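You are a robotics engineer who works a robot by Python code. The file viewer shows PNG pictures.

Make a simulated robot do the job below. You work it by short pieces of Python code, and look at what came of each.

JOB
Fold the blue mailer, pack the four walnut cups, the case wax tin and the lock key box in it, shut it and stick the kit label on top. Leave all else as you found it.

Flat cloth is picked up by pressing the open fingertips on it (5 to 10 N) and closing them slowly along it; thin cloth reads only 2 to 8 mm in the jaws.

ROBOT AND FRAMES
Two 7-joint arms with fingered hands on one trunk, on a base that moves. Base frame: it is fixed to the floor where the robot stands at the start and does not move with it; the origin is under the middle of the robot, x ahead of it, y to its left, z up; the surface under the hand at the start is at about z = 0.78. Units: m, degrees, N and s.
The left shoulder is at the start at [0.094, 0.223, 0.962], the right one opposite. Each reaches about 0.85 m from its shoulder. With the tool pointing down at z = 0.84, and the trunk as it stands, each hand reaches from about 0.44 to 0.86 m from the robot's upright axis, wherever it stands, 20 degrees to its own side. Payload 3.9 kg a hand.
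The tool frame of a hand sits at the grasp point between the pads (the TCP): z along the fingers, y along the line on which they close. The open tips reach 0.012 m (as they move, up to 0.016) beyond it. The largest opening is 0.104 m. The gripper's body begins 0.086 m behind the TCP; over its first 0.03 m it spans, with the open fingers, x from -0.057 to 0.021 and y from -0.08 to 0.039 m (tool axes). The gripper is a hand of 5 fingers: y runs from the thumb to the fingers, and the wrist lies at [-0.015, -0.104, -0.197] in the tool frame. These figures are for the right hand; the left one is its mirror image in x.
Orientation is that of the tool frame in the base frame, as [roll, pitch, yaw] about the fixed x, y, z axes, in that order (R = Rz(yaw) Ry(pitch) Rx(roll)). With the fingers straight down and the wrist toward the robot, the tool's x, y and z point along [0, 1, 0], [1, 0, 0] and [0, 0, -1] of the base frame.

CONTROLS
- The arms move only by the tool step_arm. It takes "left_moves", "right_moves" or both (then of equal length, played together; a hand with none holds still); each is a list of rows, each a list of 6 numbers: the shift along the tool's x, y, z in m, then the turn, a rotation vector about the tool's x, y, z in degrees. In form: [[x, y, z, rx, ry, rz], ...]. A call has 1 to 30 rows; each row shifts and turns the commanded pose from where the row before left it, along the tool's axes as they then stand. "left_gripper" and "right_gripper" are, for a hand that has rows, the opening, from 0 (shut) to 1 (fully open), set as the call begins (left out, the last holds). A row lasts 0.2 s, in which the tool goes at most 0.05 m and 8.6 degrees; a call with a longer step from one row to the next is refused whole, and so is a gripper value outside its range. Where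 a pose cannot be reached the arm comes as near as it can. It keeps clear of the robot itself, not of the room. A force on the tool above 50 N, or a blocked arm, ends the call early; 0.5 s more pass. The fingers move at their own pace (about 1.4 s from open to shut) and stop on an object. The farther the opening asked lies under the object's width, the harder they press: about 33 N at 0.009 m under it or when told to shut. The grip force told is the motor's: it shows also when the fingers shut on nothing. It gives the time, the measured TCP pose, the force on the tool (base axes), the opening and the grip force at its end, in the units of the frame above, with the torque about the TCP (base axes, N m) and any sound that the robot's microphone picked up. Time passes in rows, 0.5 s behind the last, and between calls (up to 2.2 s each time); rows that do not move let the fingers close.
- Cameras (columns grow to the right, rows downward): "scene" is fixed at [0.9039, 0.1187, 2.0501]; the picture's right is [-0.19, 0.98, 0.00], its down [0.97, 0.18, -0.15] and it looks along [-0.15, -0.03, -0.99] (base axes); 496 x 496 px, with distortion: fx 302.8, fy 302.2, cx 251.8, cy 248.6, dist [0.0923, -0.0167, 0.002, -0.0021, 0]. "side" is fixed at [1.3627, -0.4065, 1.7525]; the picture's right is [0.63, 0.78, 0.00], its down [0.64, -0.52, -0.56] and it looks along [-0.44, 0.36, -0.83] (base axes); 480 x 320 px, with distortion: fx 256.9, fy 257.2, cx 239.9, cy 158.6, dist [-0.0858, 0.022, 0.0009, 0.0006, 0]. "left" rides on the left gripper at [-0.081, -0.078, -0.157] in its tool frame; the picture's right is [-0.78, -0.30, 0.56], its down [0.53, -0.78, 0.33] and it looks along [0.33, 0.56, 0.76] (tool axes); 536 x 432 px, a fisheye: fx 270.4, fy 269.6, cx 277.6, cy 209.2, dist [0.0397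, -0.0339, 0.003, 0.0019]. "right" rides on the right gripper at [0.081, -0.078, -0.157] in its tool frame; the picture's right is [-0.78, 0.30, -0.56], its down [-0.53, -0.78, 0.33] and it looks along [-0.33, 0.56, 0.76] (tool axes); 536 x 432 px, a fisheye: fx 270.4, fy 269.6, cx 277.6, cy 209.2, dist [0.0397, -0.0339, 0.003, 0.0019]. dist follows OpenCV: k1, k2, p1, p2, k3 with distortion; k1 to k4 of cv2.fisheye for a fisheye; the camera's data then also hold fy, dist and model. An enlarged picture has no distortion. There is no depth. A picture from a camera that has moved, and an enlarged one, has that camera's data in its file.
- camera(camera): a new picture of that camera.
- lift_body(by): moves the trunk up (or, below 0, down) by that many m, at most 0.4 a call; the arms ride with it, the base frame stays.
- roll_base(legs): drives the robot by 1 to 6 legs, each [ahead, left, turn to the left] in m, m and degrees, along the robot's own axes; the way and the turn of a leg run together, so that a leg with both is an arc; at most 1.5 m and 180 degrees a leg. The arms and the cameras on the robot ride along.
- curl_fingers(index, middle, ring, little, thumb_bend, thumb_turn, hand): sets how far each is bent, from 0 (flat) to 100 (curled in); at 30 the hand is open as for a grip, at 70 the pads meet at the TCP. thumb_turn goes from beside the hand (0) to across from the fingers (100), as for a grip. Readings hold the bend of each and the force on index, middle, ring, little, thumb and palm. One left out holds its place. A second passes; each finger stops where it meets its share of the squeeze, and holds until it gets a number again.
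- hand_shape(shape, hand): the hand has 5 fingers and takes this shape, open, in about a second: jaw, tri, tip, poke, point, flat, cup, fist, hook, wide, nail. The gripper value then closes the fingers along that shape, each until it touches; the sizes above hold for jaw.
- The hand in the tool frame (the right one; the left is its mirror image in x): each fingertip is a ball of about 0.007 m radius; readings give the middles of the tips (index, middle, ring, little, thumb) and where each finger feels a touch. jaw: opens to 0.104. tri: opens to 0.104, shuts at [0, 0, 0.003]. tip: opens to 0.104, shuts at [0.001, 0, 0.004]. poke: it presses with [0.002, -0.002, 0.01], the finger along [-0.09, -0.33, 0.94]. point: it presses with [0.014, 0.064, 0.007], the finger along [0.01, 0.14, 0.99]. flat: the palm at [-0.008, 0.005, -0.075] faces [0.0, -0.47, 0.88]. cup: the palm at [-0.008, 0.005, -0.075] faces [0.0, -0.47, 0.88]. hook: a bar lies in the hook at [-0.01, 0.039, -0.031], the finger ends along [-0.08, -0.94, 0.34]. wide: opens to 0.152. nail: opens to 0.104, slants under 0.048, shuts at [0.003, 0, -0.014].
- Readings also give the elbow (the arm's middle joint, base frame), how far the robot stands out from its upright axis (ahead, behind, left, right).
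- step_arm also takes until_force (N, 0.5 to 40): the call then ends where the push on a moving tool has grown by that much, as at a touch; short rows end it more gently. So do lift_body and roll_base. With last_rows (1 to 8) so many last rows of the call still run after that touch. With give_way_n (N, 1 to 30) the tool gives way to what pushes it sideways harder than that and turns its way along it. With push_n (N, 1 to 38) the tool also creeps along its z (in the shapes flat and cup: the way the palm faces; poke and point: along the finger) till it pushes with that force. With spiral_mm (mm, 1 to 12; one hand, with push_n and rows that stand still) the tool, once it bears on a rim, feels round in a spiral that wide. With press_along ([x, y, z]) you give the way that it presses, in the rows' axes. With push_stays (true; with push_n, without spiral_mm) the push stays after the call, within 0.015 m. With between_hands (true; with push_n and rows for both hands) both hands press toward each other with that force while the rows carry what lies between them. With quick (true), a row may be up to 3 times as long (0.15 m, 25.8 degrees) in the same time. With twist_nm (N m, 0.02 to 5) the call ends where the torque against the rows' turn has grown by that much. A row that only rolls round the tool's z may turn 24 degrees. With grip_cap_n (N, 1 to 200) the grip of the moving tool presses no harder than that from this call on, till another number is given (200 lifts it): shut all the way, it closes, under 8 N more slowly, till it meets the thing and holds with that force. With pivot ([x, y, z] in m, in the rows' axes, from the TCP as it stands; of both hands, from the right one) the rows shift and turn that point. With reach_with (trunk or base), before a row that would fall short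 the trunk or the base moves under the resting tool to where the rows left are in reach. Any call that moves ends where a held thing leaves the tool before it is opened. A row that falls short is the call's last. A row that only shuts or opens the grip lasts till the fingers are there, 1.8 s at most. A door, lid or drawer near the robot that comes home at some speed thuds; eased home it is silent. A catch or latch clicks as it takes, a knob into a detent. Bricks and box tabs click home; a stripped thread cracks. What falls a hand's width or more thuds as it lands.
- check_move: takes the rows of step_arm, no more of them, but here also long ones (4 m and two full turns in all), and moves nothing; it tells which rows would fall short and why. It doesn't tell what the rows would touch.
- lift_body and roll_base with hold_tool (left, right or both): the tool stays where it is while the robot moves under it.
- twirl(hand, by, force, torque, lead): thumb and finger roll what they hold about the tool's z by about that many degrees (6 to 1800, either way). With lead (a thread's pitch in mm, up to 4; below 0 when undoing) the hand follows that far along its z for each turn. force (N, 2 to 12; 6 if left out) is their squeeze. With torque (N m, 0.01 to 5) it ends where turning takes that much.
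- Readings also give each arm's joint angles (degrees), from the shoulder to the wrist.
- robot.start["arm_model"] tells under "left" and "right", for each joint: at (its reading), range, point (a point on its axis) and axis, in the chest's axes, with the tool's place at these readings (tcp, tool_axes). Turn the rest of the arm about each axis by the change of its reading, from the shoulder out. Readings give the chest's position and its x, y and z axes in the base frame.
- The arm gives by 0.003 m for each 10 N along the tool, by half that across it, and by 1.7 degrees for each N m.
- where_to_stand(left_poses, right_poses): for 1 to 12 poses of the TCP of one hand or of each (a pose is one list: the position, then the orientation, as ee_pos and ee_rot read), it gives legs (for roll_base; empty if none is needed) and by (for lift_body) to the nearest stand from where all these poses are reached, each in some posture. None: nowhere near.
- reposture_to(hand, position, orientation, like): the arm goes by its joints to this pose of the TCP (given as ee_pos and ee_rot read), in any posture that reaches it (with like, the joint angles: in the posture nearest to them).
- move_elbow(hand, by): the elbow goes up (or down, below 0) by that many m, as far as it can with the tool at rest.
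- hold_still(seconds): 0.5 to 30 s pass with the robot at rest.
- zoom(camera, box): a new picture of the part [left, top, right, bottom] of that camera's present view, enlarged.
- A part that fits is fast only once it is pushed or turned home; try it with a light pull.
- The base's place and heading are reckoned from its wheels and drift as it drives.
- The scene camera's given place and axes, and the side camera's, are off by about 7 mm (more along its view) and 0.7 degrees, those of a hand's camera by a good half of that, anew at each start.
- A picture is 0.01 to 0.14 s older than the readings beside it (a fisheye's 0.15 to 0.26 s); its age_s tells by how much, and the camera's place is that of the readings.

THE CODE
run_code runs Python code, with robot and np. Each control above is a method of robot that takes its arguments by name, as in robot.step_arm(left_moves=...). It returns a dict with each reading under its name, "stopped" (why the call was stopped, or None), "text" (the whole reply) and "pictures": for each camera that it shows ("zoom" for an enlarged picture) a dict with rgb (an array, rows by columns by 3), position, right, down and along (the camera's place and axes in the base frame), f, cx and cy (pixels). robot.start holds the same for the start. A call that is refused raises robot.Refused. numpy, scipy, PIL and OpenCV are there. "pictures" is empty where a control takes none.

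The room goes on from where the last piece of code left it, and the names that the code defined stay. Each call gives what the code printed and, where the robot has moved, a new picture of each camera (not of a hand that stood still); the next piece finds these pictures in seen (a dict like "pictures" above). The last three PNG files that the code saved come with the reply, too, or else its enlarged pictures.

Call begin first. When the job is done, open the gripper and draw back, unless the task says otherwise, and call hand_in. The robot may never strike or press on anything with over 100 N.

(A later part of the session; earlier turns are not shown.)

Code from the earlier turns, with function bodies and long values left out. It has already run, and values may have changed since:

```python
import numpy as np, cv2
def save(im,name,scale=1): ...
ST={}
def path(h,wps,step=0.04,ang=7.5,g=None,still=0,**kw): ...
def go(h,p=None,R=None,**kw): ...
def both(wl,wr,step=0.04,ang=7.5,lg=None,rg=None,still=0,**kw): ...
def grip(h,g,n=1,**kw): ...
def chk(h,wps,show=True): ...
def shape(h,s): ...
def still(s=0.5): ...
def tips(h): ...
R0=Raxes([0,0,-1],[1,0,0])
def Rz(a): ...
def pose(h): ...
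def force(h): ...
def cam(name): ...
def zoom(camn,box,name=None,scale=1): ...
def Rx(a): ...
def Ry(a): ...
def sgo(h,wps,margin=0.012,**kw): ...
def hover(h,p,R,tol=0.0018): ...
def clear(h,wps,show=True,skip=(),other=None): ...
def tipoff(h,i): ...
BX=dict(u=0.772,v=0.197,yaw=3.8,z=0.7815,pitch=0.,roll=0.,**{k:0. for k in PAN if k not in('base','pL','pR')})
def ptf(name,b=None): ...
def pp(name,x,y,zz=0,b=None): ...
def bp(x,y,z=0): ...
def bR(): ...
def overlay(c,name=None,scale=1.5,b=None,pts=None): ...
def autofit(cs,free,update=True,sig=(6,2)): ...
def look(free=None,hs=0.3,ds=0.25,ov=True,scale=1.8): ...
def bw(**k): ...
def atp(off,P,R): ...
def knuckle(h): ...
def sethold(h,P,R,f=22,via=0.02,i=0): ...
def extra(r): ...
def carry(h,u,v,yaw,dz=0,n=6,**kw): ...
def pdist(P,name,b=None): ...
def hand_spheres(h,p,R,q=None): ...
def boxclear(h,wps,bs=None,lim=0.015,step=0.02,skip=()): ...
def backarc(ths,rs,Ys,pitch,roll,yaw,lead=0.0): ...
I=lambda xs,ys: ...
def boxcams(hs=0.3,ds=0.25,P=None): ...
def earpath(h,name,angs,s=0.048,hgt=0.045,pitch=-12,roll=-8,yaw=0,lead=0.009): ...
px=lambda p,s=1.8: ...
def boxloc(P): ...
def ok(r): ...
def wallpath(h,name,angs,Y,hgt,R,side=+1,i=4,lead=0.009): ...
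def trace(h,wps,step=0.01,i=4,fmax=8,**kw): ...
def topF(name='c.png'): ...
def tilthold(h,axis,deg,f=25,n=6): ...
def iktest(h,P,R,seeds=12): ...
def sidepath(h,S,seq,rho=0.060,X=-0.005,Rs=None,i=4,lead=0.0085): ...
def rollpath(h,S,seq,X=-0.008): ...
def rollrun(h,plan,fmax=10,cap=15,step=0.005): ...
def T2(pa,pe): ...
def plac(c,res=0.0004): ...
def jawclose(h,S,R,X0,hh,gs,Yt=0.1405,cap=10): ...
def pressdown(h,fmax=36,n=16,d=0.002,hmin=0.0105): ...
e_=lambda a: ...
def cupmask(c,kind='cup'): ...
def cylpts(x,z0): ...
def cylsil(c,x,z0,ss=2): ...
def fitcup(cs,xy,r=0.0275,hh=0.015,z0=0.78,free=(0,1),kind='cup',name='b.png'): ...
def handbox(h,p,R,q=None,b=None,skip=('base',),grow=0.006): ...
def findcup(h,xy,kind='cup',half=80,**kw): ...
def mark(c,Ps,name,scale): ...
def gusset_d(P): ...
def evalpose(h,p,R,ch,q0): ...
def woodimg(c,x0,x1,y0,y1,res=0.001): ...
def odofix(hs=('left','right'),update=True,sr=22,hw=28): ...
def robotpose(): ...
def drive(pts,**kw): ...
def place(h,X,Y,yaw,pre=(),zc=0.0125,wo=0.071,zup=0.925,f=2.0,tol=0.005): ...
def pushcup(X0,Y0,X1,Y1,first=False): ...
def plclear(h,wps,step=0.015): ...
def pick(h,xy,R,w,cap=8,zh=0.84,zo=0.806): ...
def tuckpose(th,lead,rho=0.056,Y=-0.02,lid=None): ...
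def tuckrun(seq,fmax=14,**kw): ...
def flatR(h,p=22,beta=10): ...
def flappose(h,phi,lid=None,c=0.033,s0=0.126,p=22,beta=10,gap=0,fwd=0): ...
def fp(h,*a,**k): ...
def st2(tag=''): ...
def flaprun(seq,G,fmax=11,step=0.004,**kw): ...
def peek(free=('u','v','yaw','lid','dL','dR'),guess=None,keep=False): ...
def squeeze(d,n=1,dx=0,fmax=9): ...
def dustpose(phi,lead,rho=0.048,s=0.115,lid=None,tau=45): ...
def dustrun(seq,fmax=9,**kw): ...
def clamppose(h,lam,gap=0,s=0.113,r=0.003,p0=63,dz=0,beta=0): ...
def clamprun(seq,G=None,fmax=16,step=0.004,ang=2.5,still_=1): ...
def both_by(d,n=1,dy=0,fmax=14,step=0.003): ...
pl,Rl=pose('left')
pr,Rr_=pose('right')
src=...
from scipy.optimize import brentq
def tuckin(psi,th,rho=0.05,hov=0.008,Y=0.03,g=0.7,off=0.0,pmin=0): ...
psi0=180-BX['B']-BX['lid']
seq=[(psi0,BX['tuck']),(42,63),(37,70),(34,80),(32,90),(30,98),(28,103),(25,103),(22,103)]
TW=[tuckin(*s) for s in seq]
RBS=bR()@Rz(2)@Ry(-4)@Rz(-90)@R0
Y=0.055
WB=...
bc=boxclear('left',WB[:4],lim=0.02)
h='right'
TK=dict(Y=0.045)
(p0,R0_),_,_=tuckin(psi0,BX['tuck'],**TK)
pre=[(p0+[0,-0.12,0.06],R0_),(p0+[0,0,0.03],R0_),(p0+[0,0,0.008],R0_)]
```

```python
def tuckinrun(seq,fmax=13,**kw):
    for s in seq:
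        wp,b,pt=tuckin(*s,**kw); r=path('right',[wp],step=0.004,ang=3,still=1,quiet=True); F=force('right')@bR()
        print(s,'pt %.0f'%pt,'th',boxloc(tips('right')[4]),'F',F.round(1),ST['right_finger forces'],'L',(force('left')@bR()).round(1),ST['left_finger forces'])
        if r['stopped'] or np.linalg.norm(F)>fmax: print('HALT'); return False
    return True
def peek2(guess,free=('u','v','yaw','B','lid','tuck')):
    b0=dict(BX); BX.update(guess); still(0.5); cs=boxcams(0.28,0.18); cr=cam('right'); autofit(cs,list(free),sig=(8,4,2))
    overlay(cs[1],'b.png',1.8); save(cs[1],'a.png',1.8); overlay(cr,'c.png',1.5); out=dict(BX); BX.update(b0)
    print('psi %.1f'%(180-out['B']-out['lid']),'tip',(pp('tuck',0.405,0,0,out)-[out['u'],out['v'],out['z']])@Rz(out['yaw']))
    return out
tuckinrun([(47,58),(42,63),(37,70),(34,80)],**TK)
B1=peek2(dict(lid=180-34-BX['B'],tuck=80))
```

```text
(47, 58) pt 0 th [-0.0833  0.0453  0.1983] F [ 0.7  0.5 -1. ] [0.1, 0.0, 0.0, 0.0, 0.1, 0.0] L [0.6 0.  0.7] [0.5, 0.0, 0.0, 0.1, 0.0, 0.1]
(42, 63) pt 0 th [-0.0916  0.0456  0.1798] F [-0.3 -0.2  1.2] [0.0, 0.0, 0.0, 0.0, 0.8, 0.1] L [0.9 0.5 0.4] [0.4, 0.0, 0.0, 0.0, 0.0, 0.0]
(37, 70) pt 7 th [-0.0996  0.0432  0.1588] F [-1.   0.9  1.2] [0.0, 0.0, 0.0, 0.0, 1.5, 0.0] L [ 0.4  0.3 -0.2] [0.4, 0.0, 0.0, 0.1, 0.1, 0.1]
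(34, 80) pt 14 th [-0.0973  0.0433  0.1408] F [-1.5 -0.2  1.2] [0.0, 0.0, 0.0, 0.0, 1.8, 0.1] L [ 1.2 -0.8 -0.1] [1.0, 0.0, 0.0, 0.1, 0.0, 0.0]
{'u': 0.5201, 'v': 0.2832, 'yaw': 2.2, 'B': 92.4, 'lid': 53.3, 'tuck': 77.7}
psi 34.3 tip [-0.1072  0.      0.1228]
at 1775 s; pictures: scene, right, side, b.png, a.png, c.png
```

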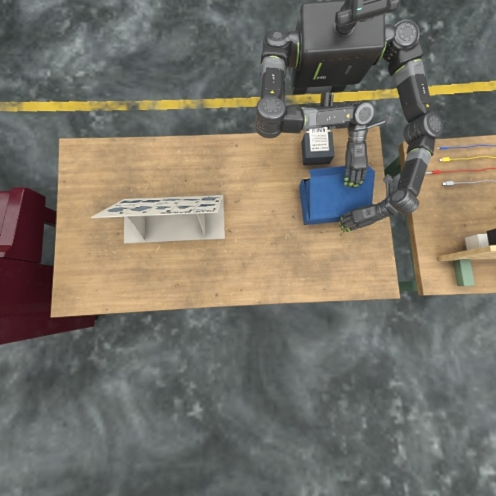

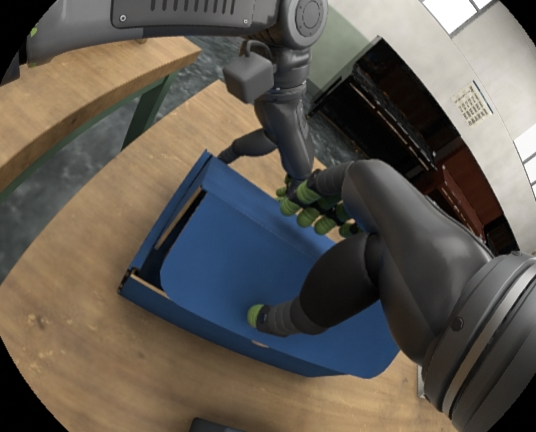

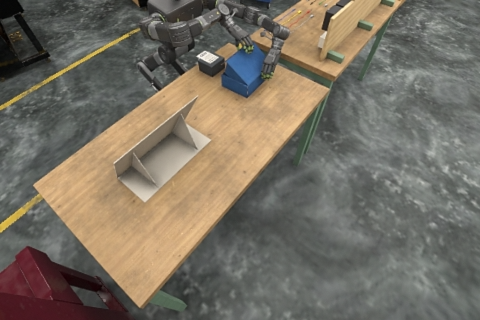

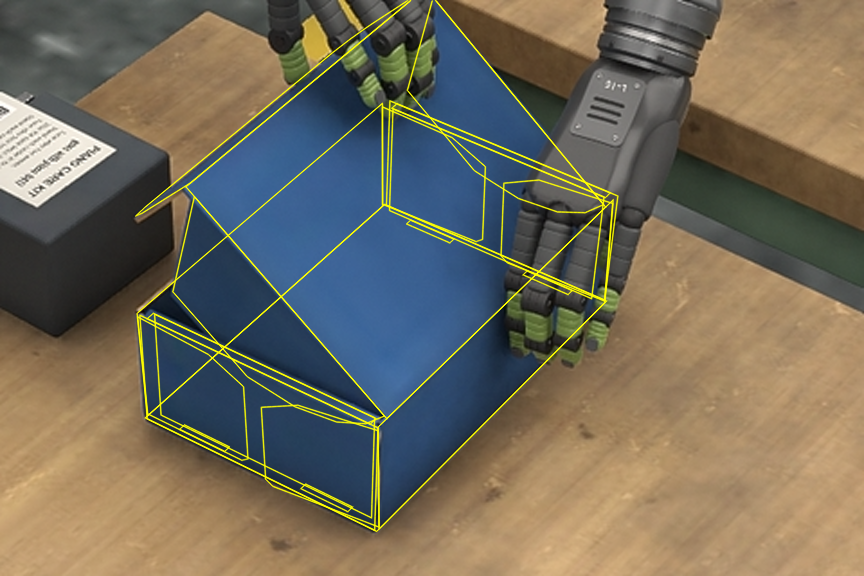

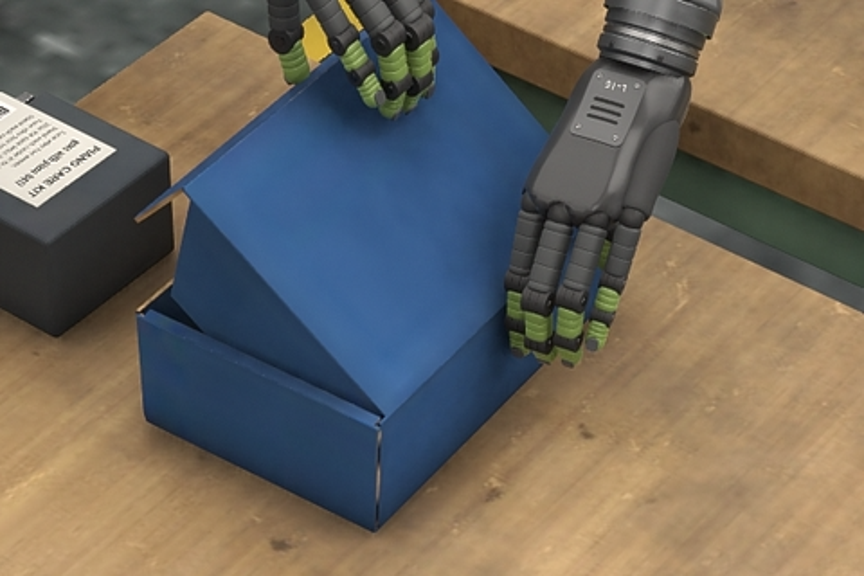

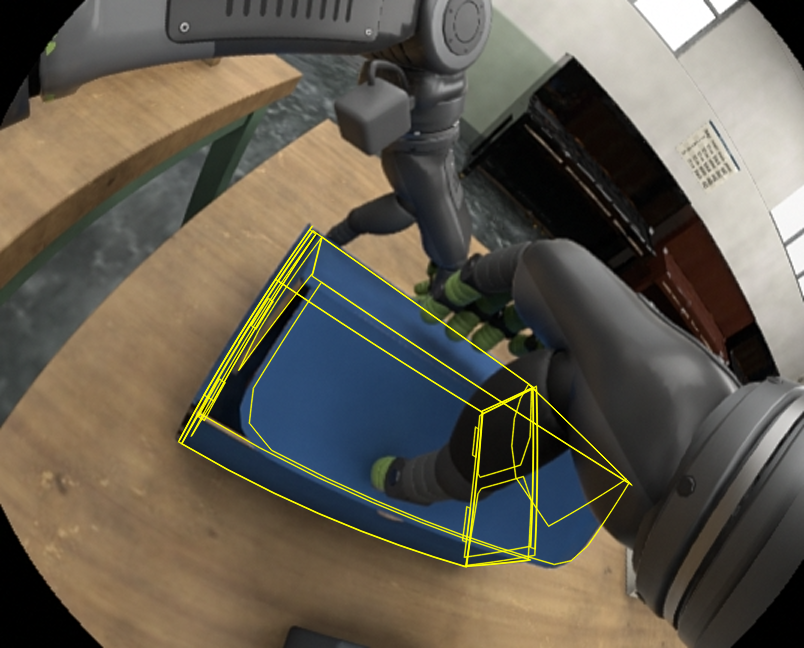

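```python
tuckinrun([(32,90),(30,98),(28,104)],**TK)
B1=peek2(dict(lid=180-28-BX['B'],tuck=102))
```

```text
(32, 90) pt 18 th [-0.093   0.0462  0.1257] F [-2.3 -0.6  1.4] [0.0, 0.1, 0.0, 0.0, 3.0, 0.0] L [ 2.  -0.3  0.8] [1.5, 0.0, 0.0, 0.0, 0.5, 0.1]
(30, 98) pt 21 th [-0.0893  0.046   0.1182] F [-2.9  0.5  1.1] [0.0, 0.1, 0.0, 0.0, 3.6, 0.0] L [ 2.7 -0.2  0.5] [1.9, 0.0, 0.0, 0.0, 0.7, 0.0]
(28, 104) pt 23 th [-0.0873  0.0473  0.1096] F [-2.8 -0.2  3.1] [0.0, 0.1, 0.0, 0.0, 3.8, 0.0] L [ 2.9 -0.9 -0.3] [1.8, 0.0, 0.0, 0.1, 0.5, 0.1]
{'u': 0.5203, 'v': 0.2838, 'yaw': 2.3, 'B': 92.4, 'lid': 59.2, 'tuck': 104.0}
psi 28.4 tip [-0.0824 -0.      0.0882]
at 1779 s; pictures: scene, right, side, b.png, a.png, c.png
```

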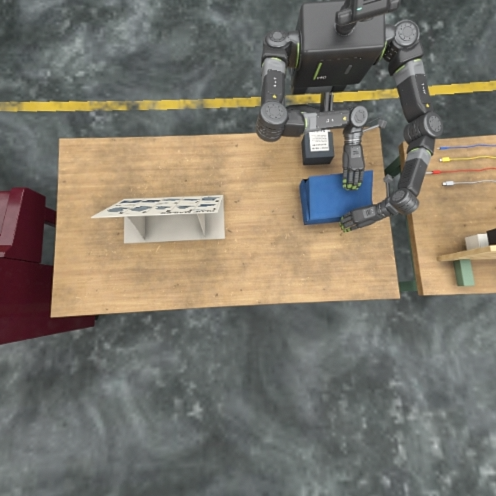

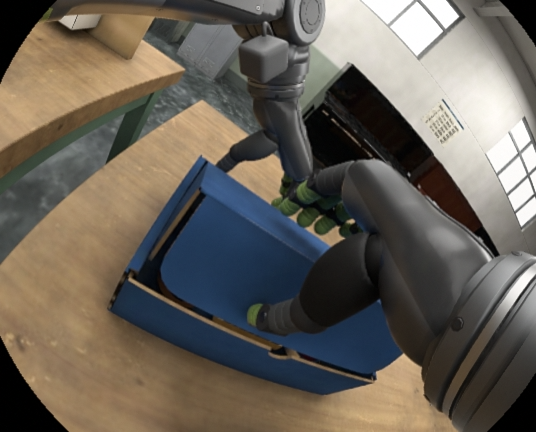

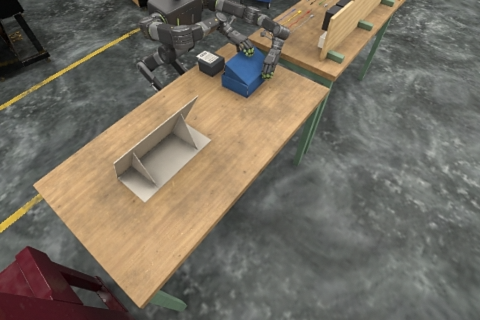

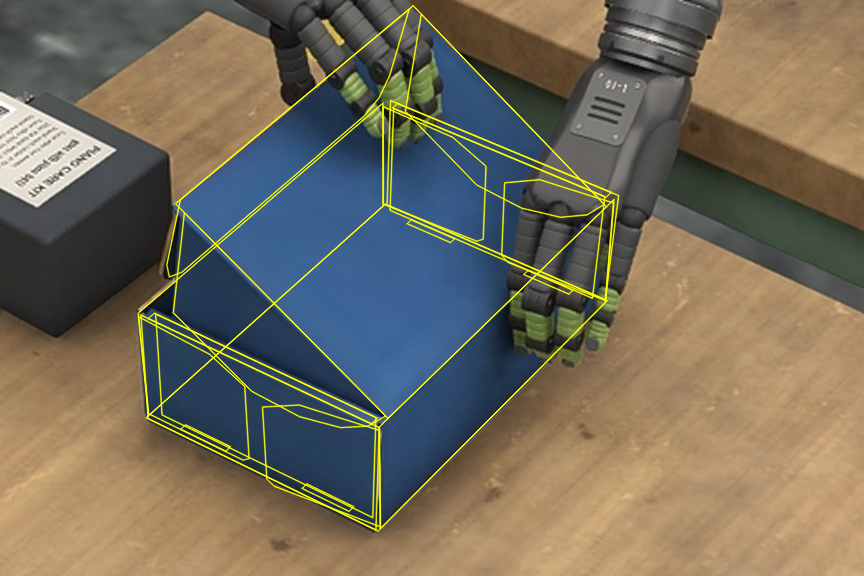

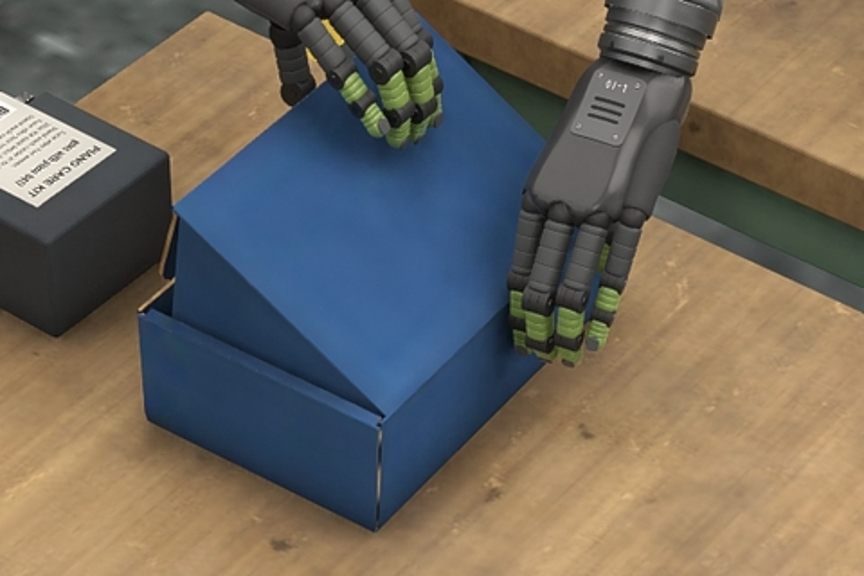

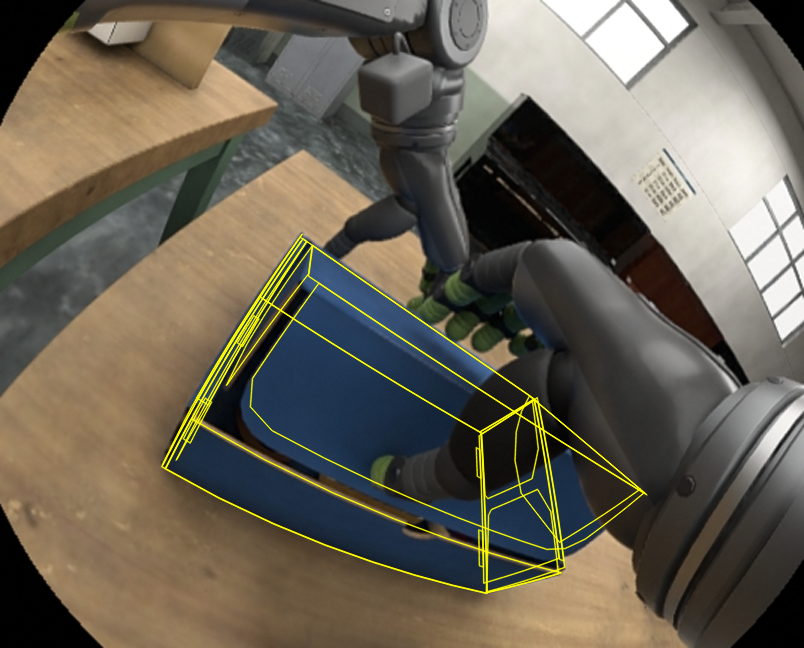

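```python
import inspect
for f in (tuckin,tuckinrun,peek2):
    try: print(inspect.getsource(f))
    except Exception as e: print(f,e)
print(BX,TK)
r=still(0.6)
print(force('right'),force('left'))
print([np.round(boxloc(t),4) for t in tips('right')])
```

```text
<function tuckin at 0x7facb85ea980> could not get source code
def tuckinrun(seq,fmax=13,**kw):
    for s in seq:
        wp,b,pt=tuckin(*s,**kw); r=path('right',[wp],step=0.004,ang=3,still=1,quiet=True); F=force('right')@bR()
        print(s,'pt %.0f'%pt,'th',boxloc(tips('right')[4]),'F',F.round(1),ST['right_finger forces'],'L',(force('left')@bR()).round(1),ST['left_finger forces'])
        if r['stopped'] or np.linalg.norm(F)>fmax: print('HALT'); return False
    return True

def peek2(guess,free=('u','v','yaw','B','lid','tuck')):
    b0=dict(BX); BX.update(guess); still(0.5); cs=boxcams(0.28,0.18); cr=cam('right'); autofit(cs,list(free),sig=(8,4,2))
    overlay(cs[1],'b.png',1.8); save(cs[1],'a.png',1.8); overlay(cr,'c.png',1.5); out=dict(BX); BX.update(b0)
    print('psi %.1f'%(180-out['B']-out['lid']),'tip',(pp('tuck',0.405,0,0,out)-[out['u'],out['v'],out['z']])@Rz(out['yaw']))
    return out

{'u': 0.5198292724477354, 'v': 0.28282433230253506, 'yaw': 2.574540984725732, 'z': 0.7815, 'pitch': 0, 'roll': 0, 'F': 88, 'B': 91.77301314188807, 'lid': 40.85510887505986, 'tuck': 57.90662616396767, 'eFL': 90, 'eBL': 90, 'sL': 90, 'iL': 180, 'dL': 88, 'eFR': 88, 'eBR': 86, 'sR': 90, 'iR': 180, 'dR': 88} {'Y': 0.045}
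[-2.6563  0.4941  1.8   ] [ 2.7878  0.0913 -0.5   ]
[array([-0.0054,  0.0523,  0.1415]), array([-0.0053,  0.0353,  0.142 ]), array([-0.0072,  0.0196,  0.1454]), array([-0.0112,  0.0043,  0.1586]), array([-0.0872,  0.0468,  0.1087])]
at 1780 s; pictures: scene, side
```

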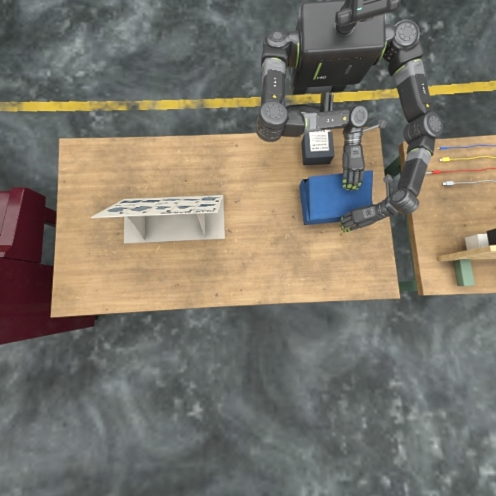

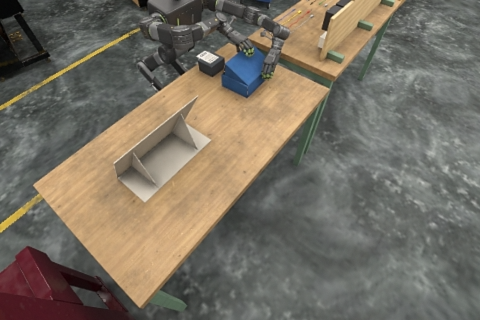

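```python
import glob, re
if tuckinrun([(27,106),(25,107)],**TK):
    o=peek2(dict(lid=180-25-BX['B'],tuck=105))
```

```text
(27, 106) pt 23 th [-0.0826  0.0447  0.1031] F [-3.1  2.1  2.7] [0.0, 0.0, 0.0, 0.1, 3.7, 0.0] L [ 2.8  0.1 -0.4] [1.8, 0.0, 0.1, 0.0, 0.8, 0.1]
(25, 107) pt 25 th [-0.0842  0.0448  0.0992] F [-2.1  0.8  1.1] [0.0, 0.0, 0.0, 0.0, 2.6, 0.1] L [2.8 0.1 0.2] [1.9, 0.0, 0.0, 0.0, 0.7, 0.0]
{'u': 0.5209, 'v': 0.2832, 'yaw': 2.3, 'B': 92.4, 'lid': 61.7, 'tuck': 107.0}
psi 25.9 tip [-0.079   0.      0.0801]
at 1782 s; pictures: scene, right, side, b.png, a.png, c.png
```

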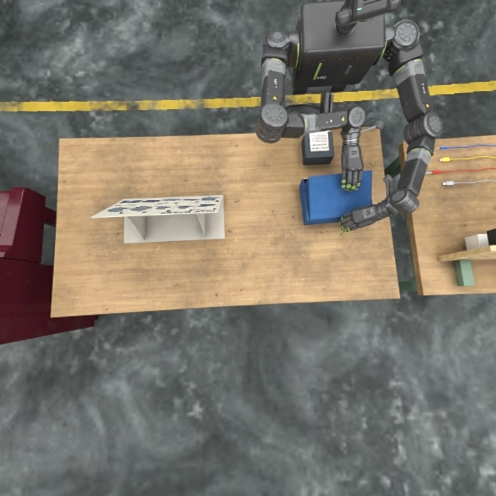

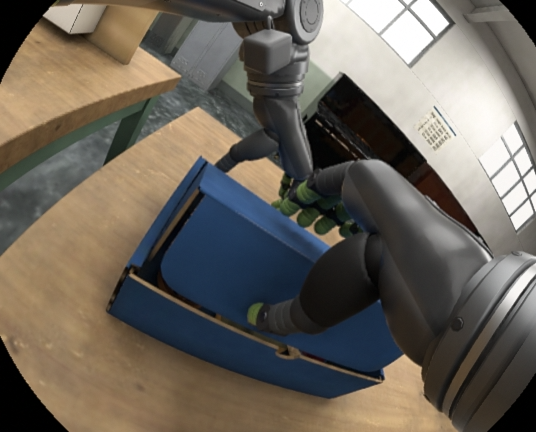

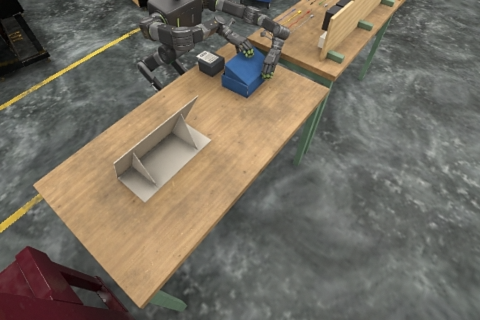

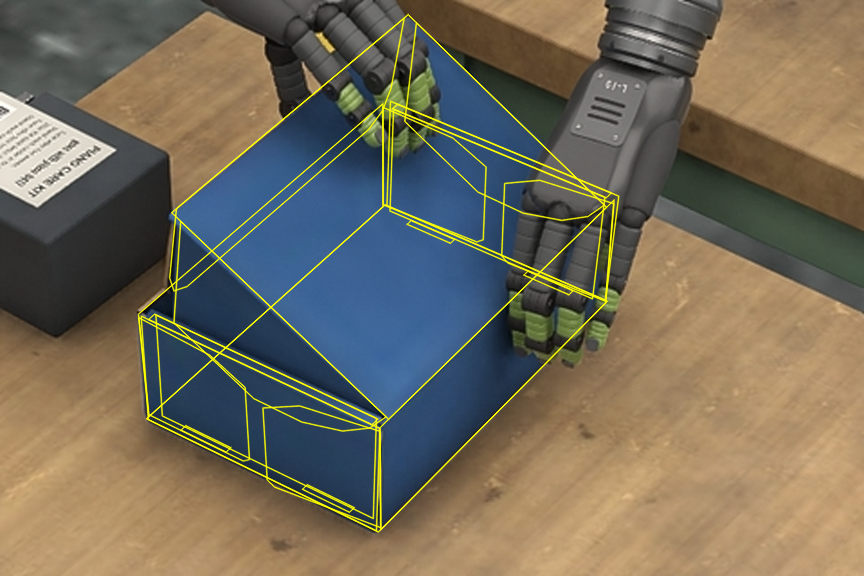

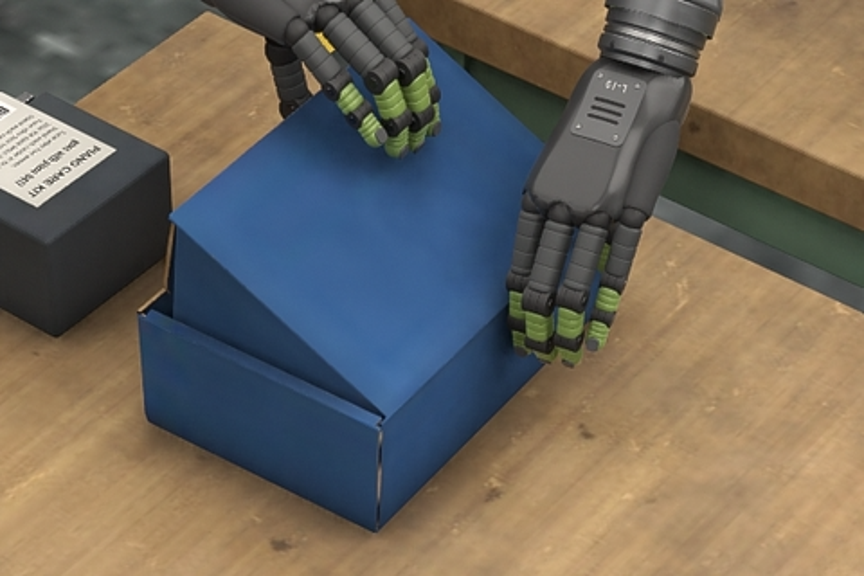

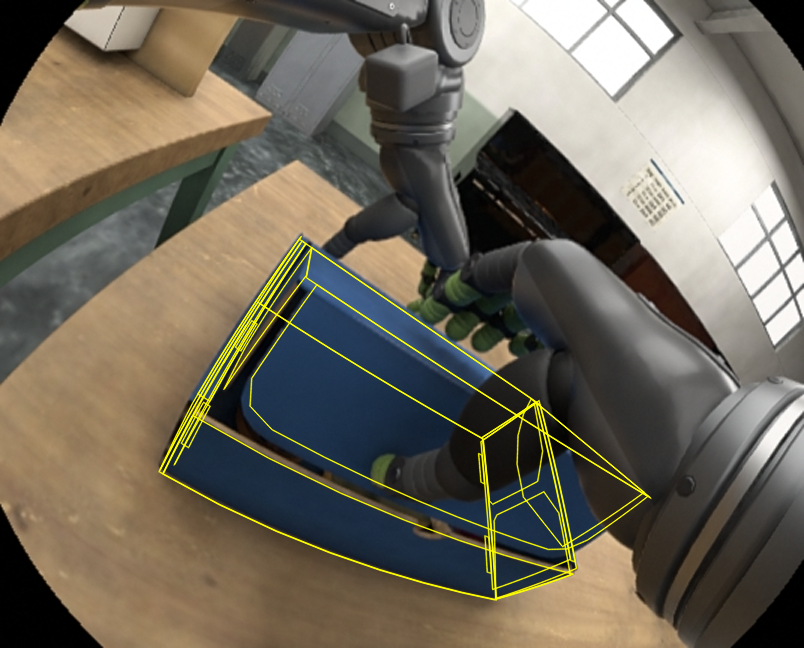

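```python
if tuckinrun([(24,108),(22,108)],hov=0.004,**TK):
    still(0.5); c=zoom('right',[90,190,410,420]); save(c,'a.png',1.6)
    o=peek2(dict(lid=180-23-BX['B'],tuck=107)); save(c,'a.png',1.6)
```

```text
(24, 108) pt 22 th [-0.0829  0.0448  0.0963] F [-2.   2.1  1. ] [0.0, 0.0, 0.0, 0.0, 2.4, 0.1] L [ 3.5 -0.2  0.1] [2.0, 0.1, 0.1, 0.0, 0.5, 0.1]
(22, 108) pt 24 th [-0.084   0.0453  0.0903] F [-2.8  0.5  0.6] [0.0, 0.0, 0.0, 0.0, 3.2, 0.0] L [2.7 0.9 1.2] [2.1, 0.1, 0.0, 0.0, 0.7, 0.0]
{'u': 0.5209, 'v': 0.2832, 'yaw': 2.3, 'B': 92.2, 'lid': 65.7, 'tuck': 108.3}
psi 22.1 tip [-0.0771  0.      0.069 ]
at 1785 s; pictures: scene, right, side, b.png, c.png, a.png
```

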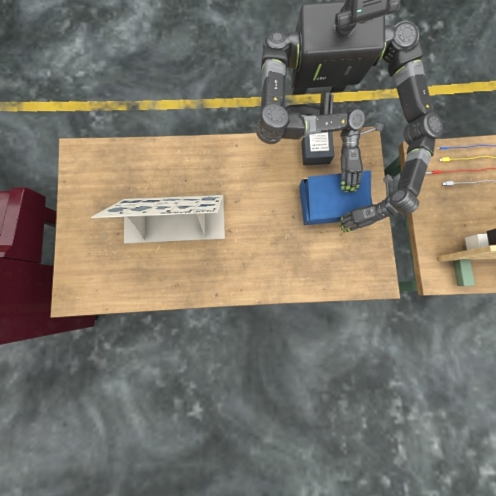

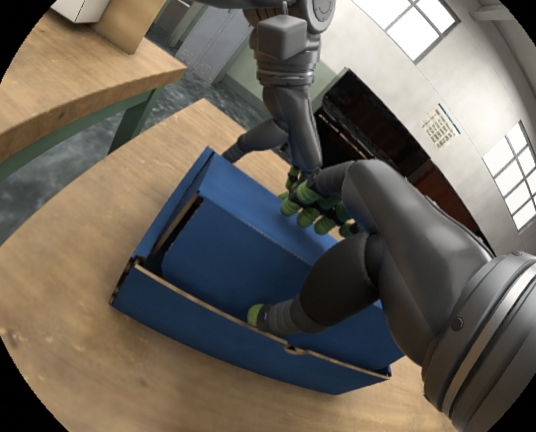

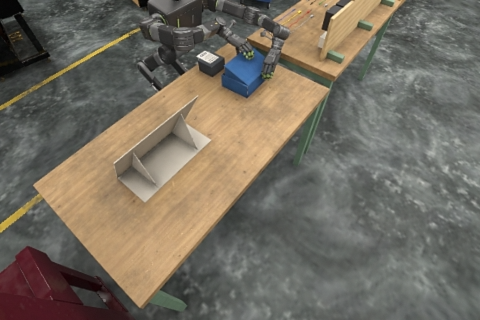

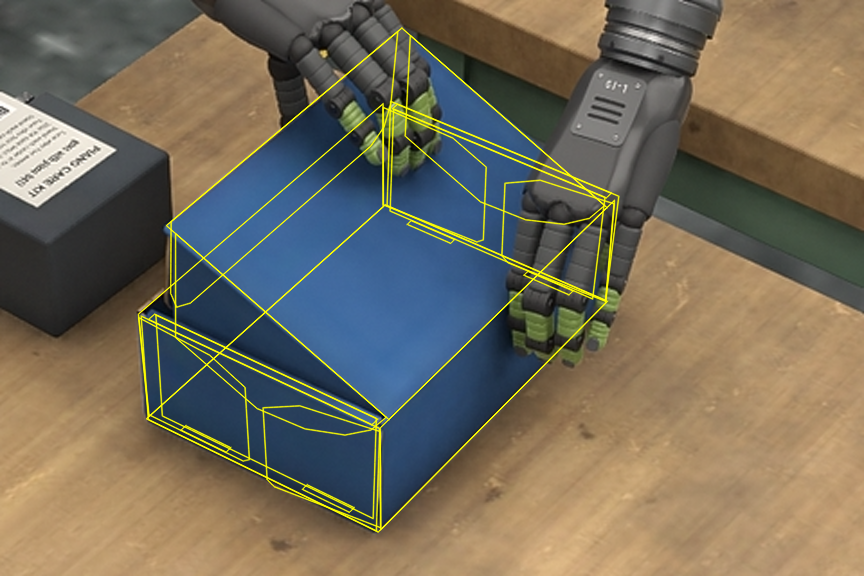

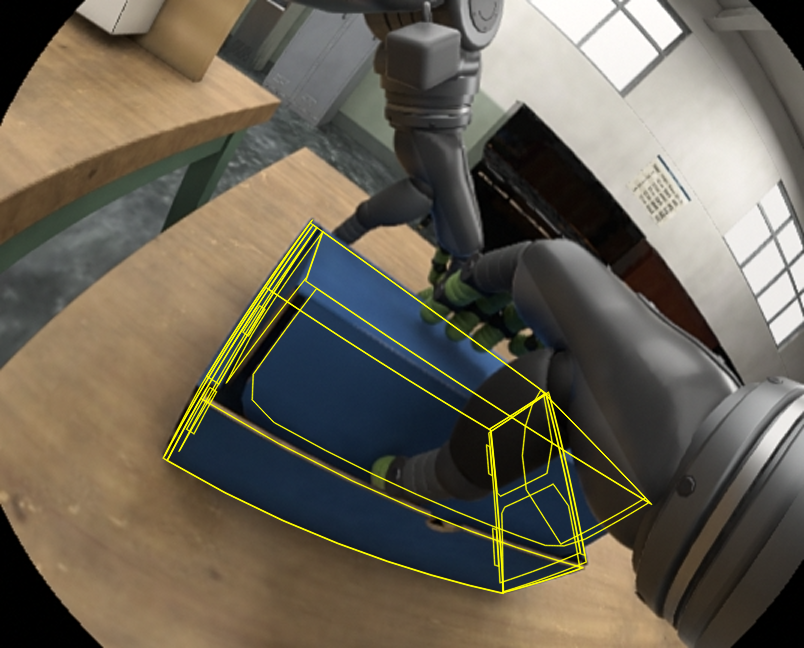

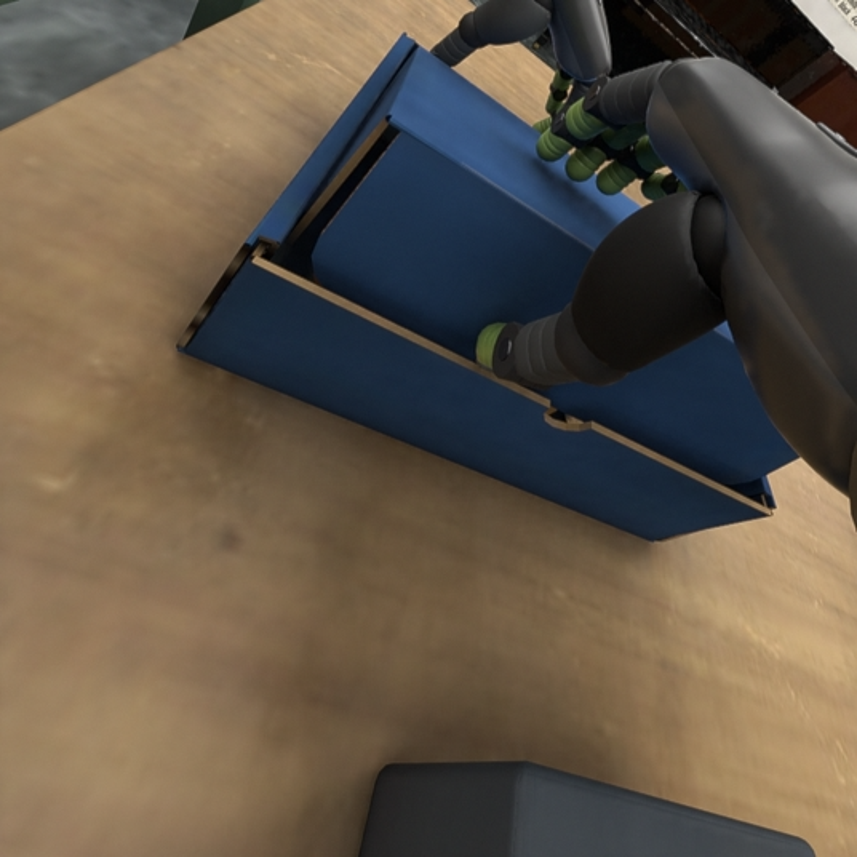

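```python
from scipy.optimize import brentq
T=[boxloc(t) for t in tips('right')]; print(np.round(T,4))
BX.update(u=0.5205,v=0.283,yaw=2.4,B=92.1)
def lidloc(P,psi):
    b=bw(lid=180-psi-BX['B']); R,t=ptf('lid',b); return R.T@(P-t)
print([np.round(lidloc(t,22.1),4) for t in tips('right')])
def lidpress(psi,s,zth=0.091,Y=0.0505,dz=0.0):
    b=bw(lid=180-psi-BX['B']); P=pp('lid',0.164+s,Y,-(0.0082+dz),b)
    def f(pt):
        R=bR()@Ry(-pt)@R0; p=P-R@tipoff('right',0); return boxloc(p+R@tipoff('right',4))[2]-zth
    pt=brentq(f,-20,50); R=bR()@Ry(-pt)@R0; p=P-R@tipoff('right',0)
    return (p,R),pt,boxloc(p+R@tipoff('right',4))
for psi in (22,20,17,14,10,5,0):
    wp,pt,th=lidpress(psi,0.102); print(psi,round(pt,1),th.round(4))
clear('right',[lidpress(p_,0.102)[0] for p_ in (20,15,10,5,0)])
```

```text
[[-0.0029  0.0523  0.125 ]
 [-0.0027  0.0353  0.1256]
 [-0.0046  0.0195  0.129 ]
 [-0.0088  0.0043  0.1422]
 [-0.0839  0.0456  0.0906]]
[array([ 0.2648,  0.0521, -0.012 ]), array([ 0.2649,  0.0351, -0.0126]), array([ 0.2679,  0.0194, -0.0151]), array([ 0.2767,  0.0041, -0.0258]), array([0.3269, 0.0451, 0.0503])]
22 21.4 [-0.0887  0.0441  0.091 ]
20 19.2 [-0.0914  0.0441  0.091 ]
17 15.9 [-0.095   0.0441  0.091 ]
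14 12.5 [-0.098   0.0441  0.091 ]
10 8.0 [-0.1012  0.0441  0.091 ]
5 2.3 [-0.1037  0.0441  0.091 ]
0 -3.5 [-0.1045  0.0441  0.091 ]
right clear {} ik err 0.000 0.0 [111.  12. -94. 100.  66. -85.  88.]
at 1785 s; pictures: none, as the robot has not moved
```

```python
def lidrun(seq,fmax=14,**kw):
    for s in seq:
        wp,pt,th=lidpress(*s,**kw); r=path('right',[wp],step=0.004,ang=3,still=1,quiet=True); F=force('right')@bR()
        print(s,'pt %.0f'%pt,'ix',boxloc(tips('right')[0]).round(4),'F',F.round(1),ST['right_finger forces'],'L',(force('left')@bR()).round(1),r.get('sound') or '')
        if r['stopped'] or np.linalg.norm(F)>fmax: print('HALT',r['stopped']); return False
    return True
lidrun([(21.5,0.098),(19.5,0.098),(17,0.099),(14,0.100)])
o=peek2(dict(lid=180-14-BX['B'],tuck=98),free=('u','v','yaw','B','lid'))
```

```text
(21.5, 0.098) pt 20 ix [-0.004   0.0494  0.1189] F [-2.2  1.3  2.2] [0.8, 0.8, 0.0, 0.0, 2.3, 0.1] L [ 2.1 -0.4  0.2] 
(19.5, 0.098) pt 18 ix [-0.0029  0.0486  0.1174] F [-0.5 -0.7  2.7] [1.4, 2.8, 0.1, 0.1, 2.0, 0.0] L [3.2 0.1 0.7] 
(17, 0.099) pt 15 ix [-0.01    0.0519  0.1117] F [1.4 0.1 2.6] [0.4, 2.0, 0.0, 0.1, 0.4, 0.1] L [ 1.4  0.1 -0.9] 
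(14, 0.1) pt 11 ix [-0.0074  0.0505  0.1072] F [-0.1  0.2  3.5] [0.0, 3.3, 0.0, 0.0, 0.1, 0.0] L [-0.6 -0.   0. ] 
{'u': 0.5184, 'v': 0.2834, 'yaw': 1.9, 'B': 91.1, 'lid': 74.4}
psi 14.5 tip [-0.0861  0.      0.0481]
at 1789 s; pictures: scene, right, side, b.png, a.png, c.png
```

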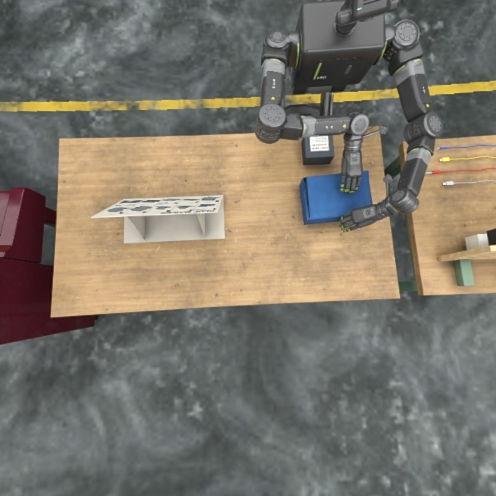

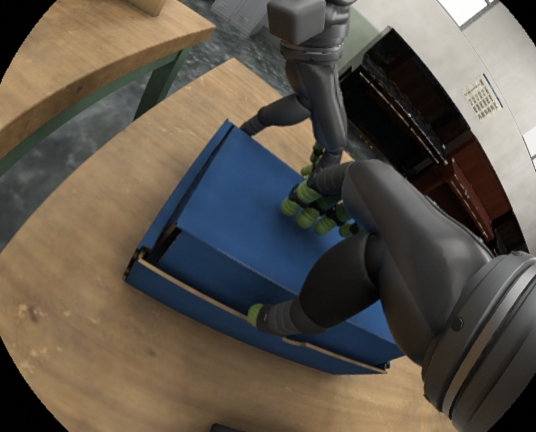

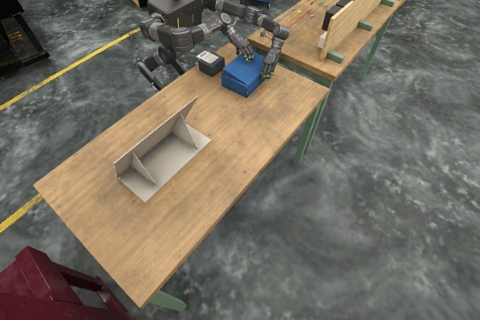

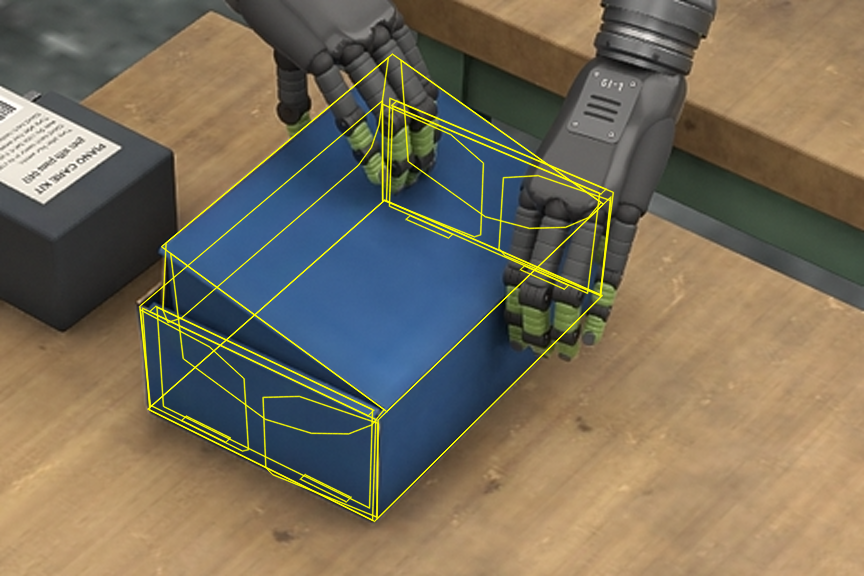

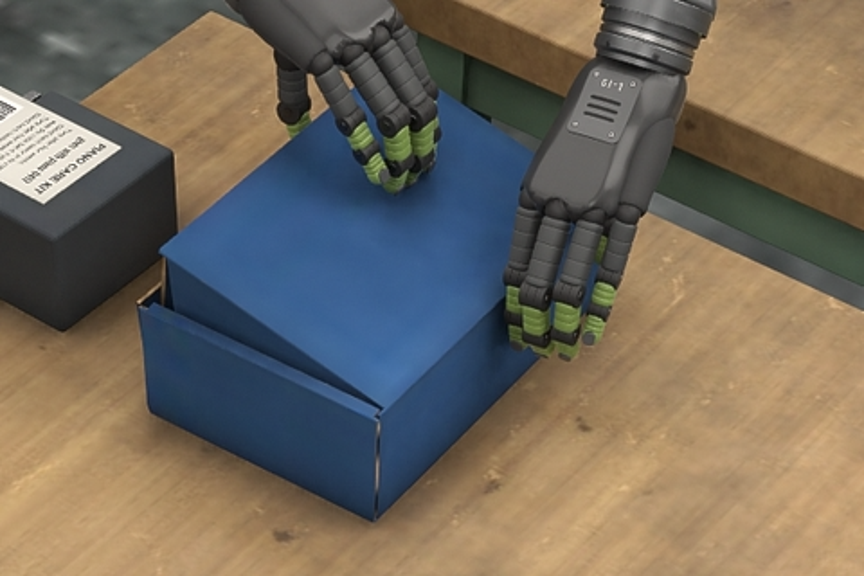

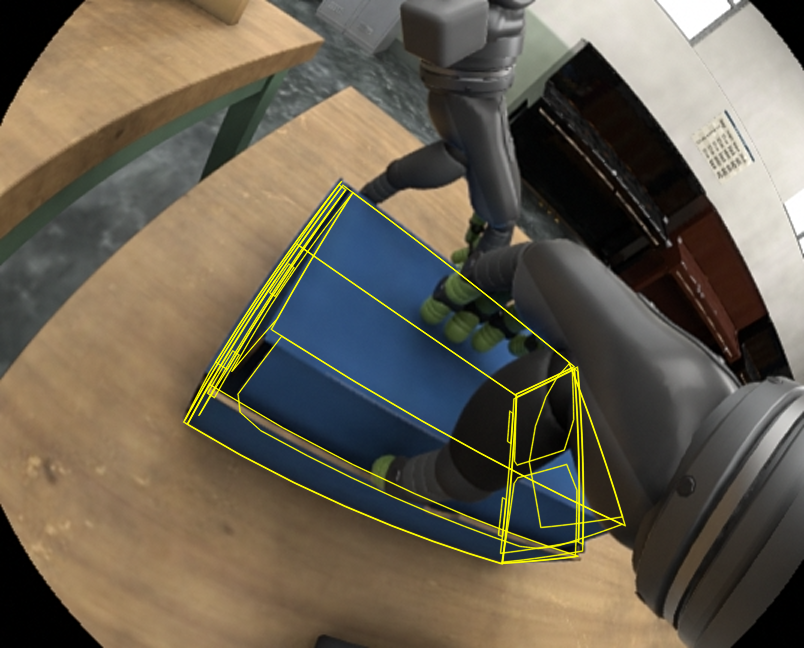

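```python
BX.update(u=0.519,v=0.2833,yaw=2.0,B=91.3)
lidrun([(11,0.100),(8,0.100),(5,0.100),(3,0.100),(1.5,0.100),(0,0.100)])
o=peek2(dict(lid=180-1-BX['B'],tuck=90),free=('u','v','yaw','B','lid','F'))
```

```text
(11, 0.1) pt 9 ix [-0.0104  0.0494  0.1036] F [0.7 0.3 2.5] [0.0, 2.7, 0.0, 0.0, 0.0, 0.0] L [-0.1  0.  -0.2] 
(8, 0.1) pt 6 ix [-0.0113  0.05    0.0992] F [ 0.2 -0.7  2.1] [0.0, 2.8, 0.0, 0.0, 0.1, 0.0] L [-0.4 -0.3 -0.2] 
(5, 0.1) pt 2 ix [-0.0128  0.0516  0.0906] F [ 1.  -0.8  1.9] [0.0, 1.9, 0.1, 0.0, 0.0, 0.0] L [ 0.6 -0.4  0.1] 
(3, 0.1) pt 0 ix [-0.0135  0.0489  0.0911] F [0.  0.8 1.1] [0.0, 0.8, 0.0, 0.0, 0.0, 0.0] L [-0.3 -0.  -0.2] 
(1.5, 0.1) pt -2 ix [-0.0122  0.051   0.0872] F [ 0.1 -0.4  2. ] [0.0, 2.3, 0.0, 0.0, 0.0, 0.1] L [-0.6  0.6  0. ] 
(0, 0.1) pt -3 ix [-0.0143  0.0511  0.0848] F [-0.3 -0.3  4.7] [0.0, 3.5, 0.0, 0.0, 0.0, 0.0] L [-0.6 -0.4  0.7] 
{'u': 0.5173, 'v': 0.2832, 'yaw': 1.9, 'B': 76.8, 'lid': 92.3, 'F': 89.8}
psi 10.9 tip [-0.075  -0.      0.0364]
at 1795 s; pictures: scene, right, side, b.png, a.png, c.png
```

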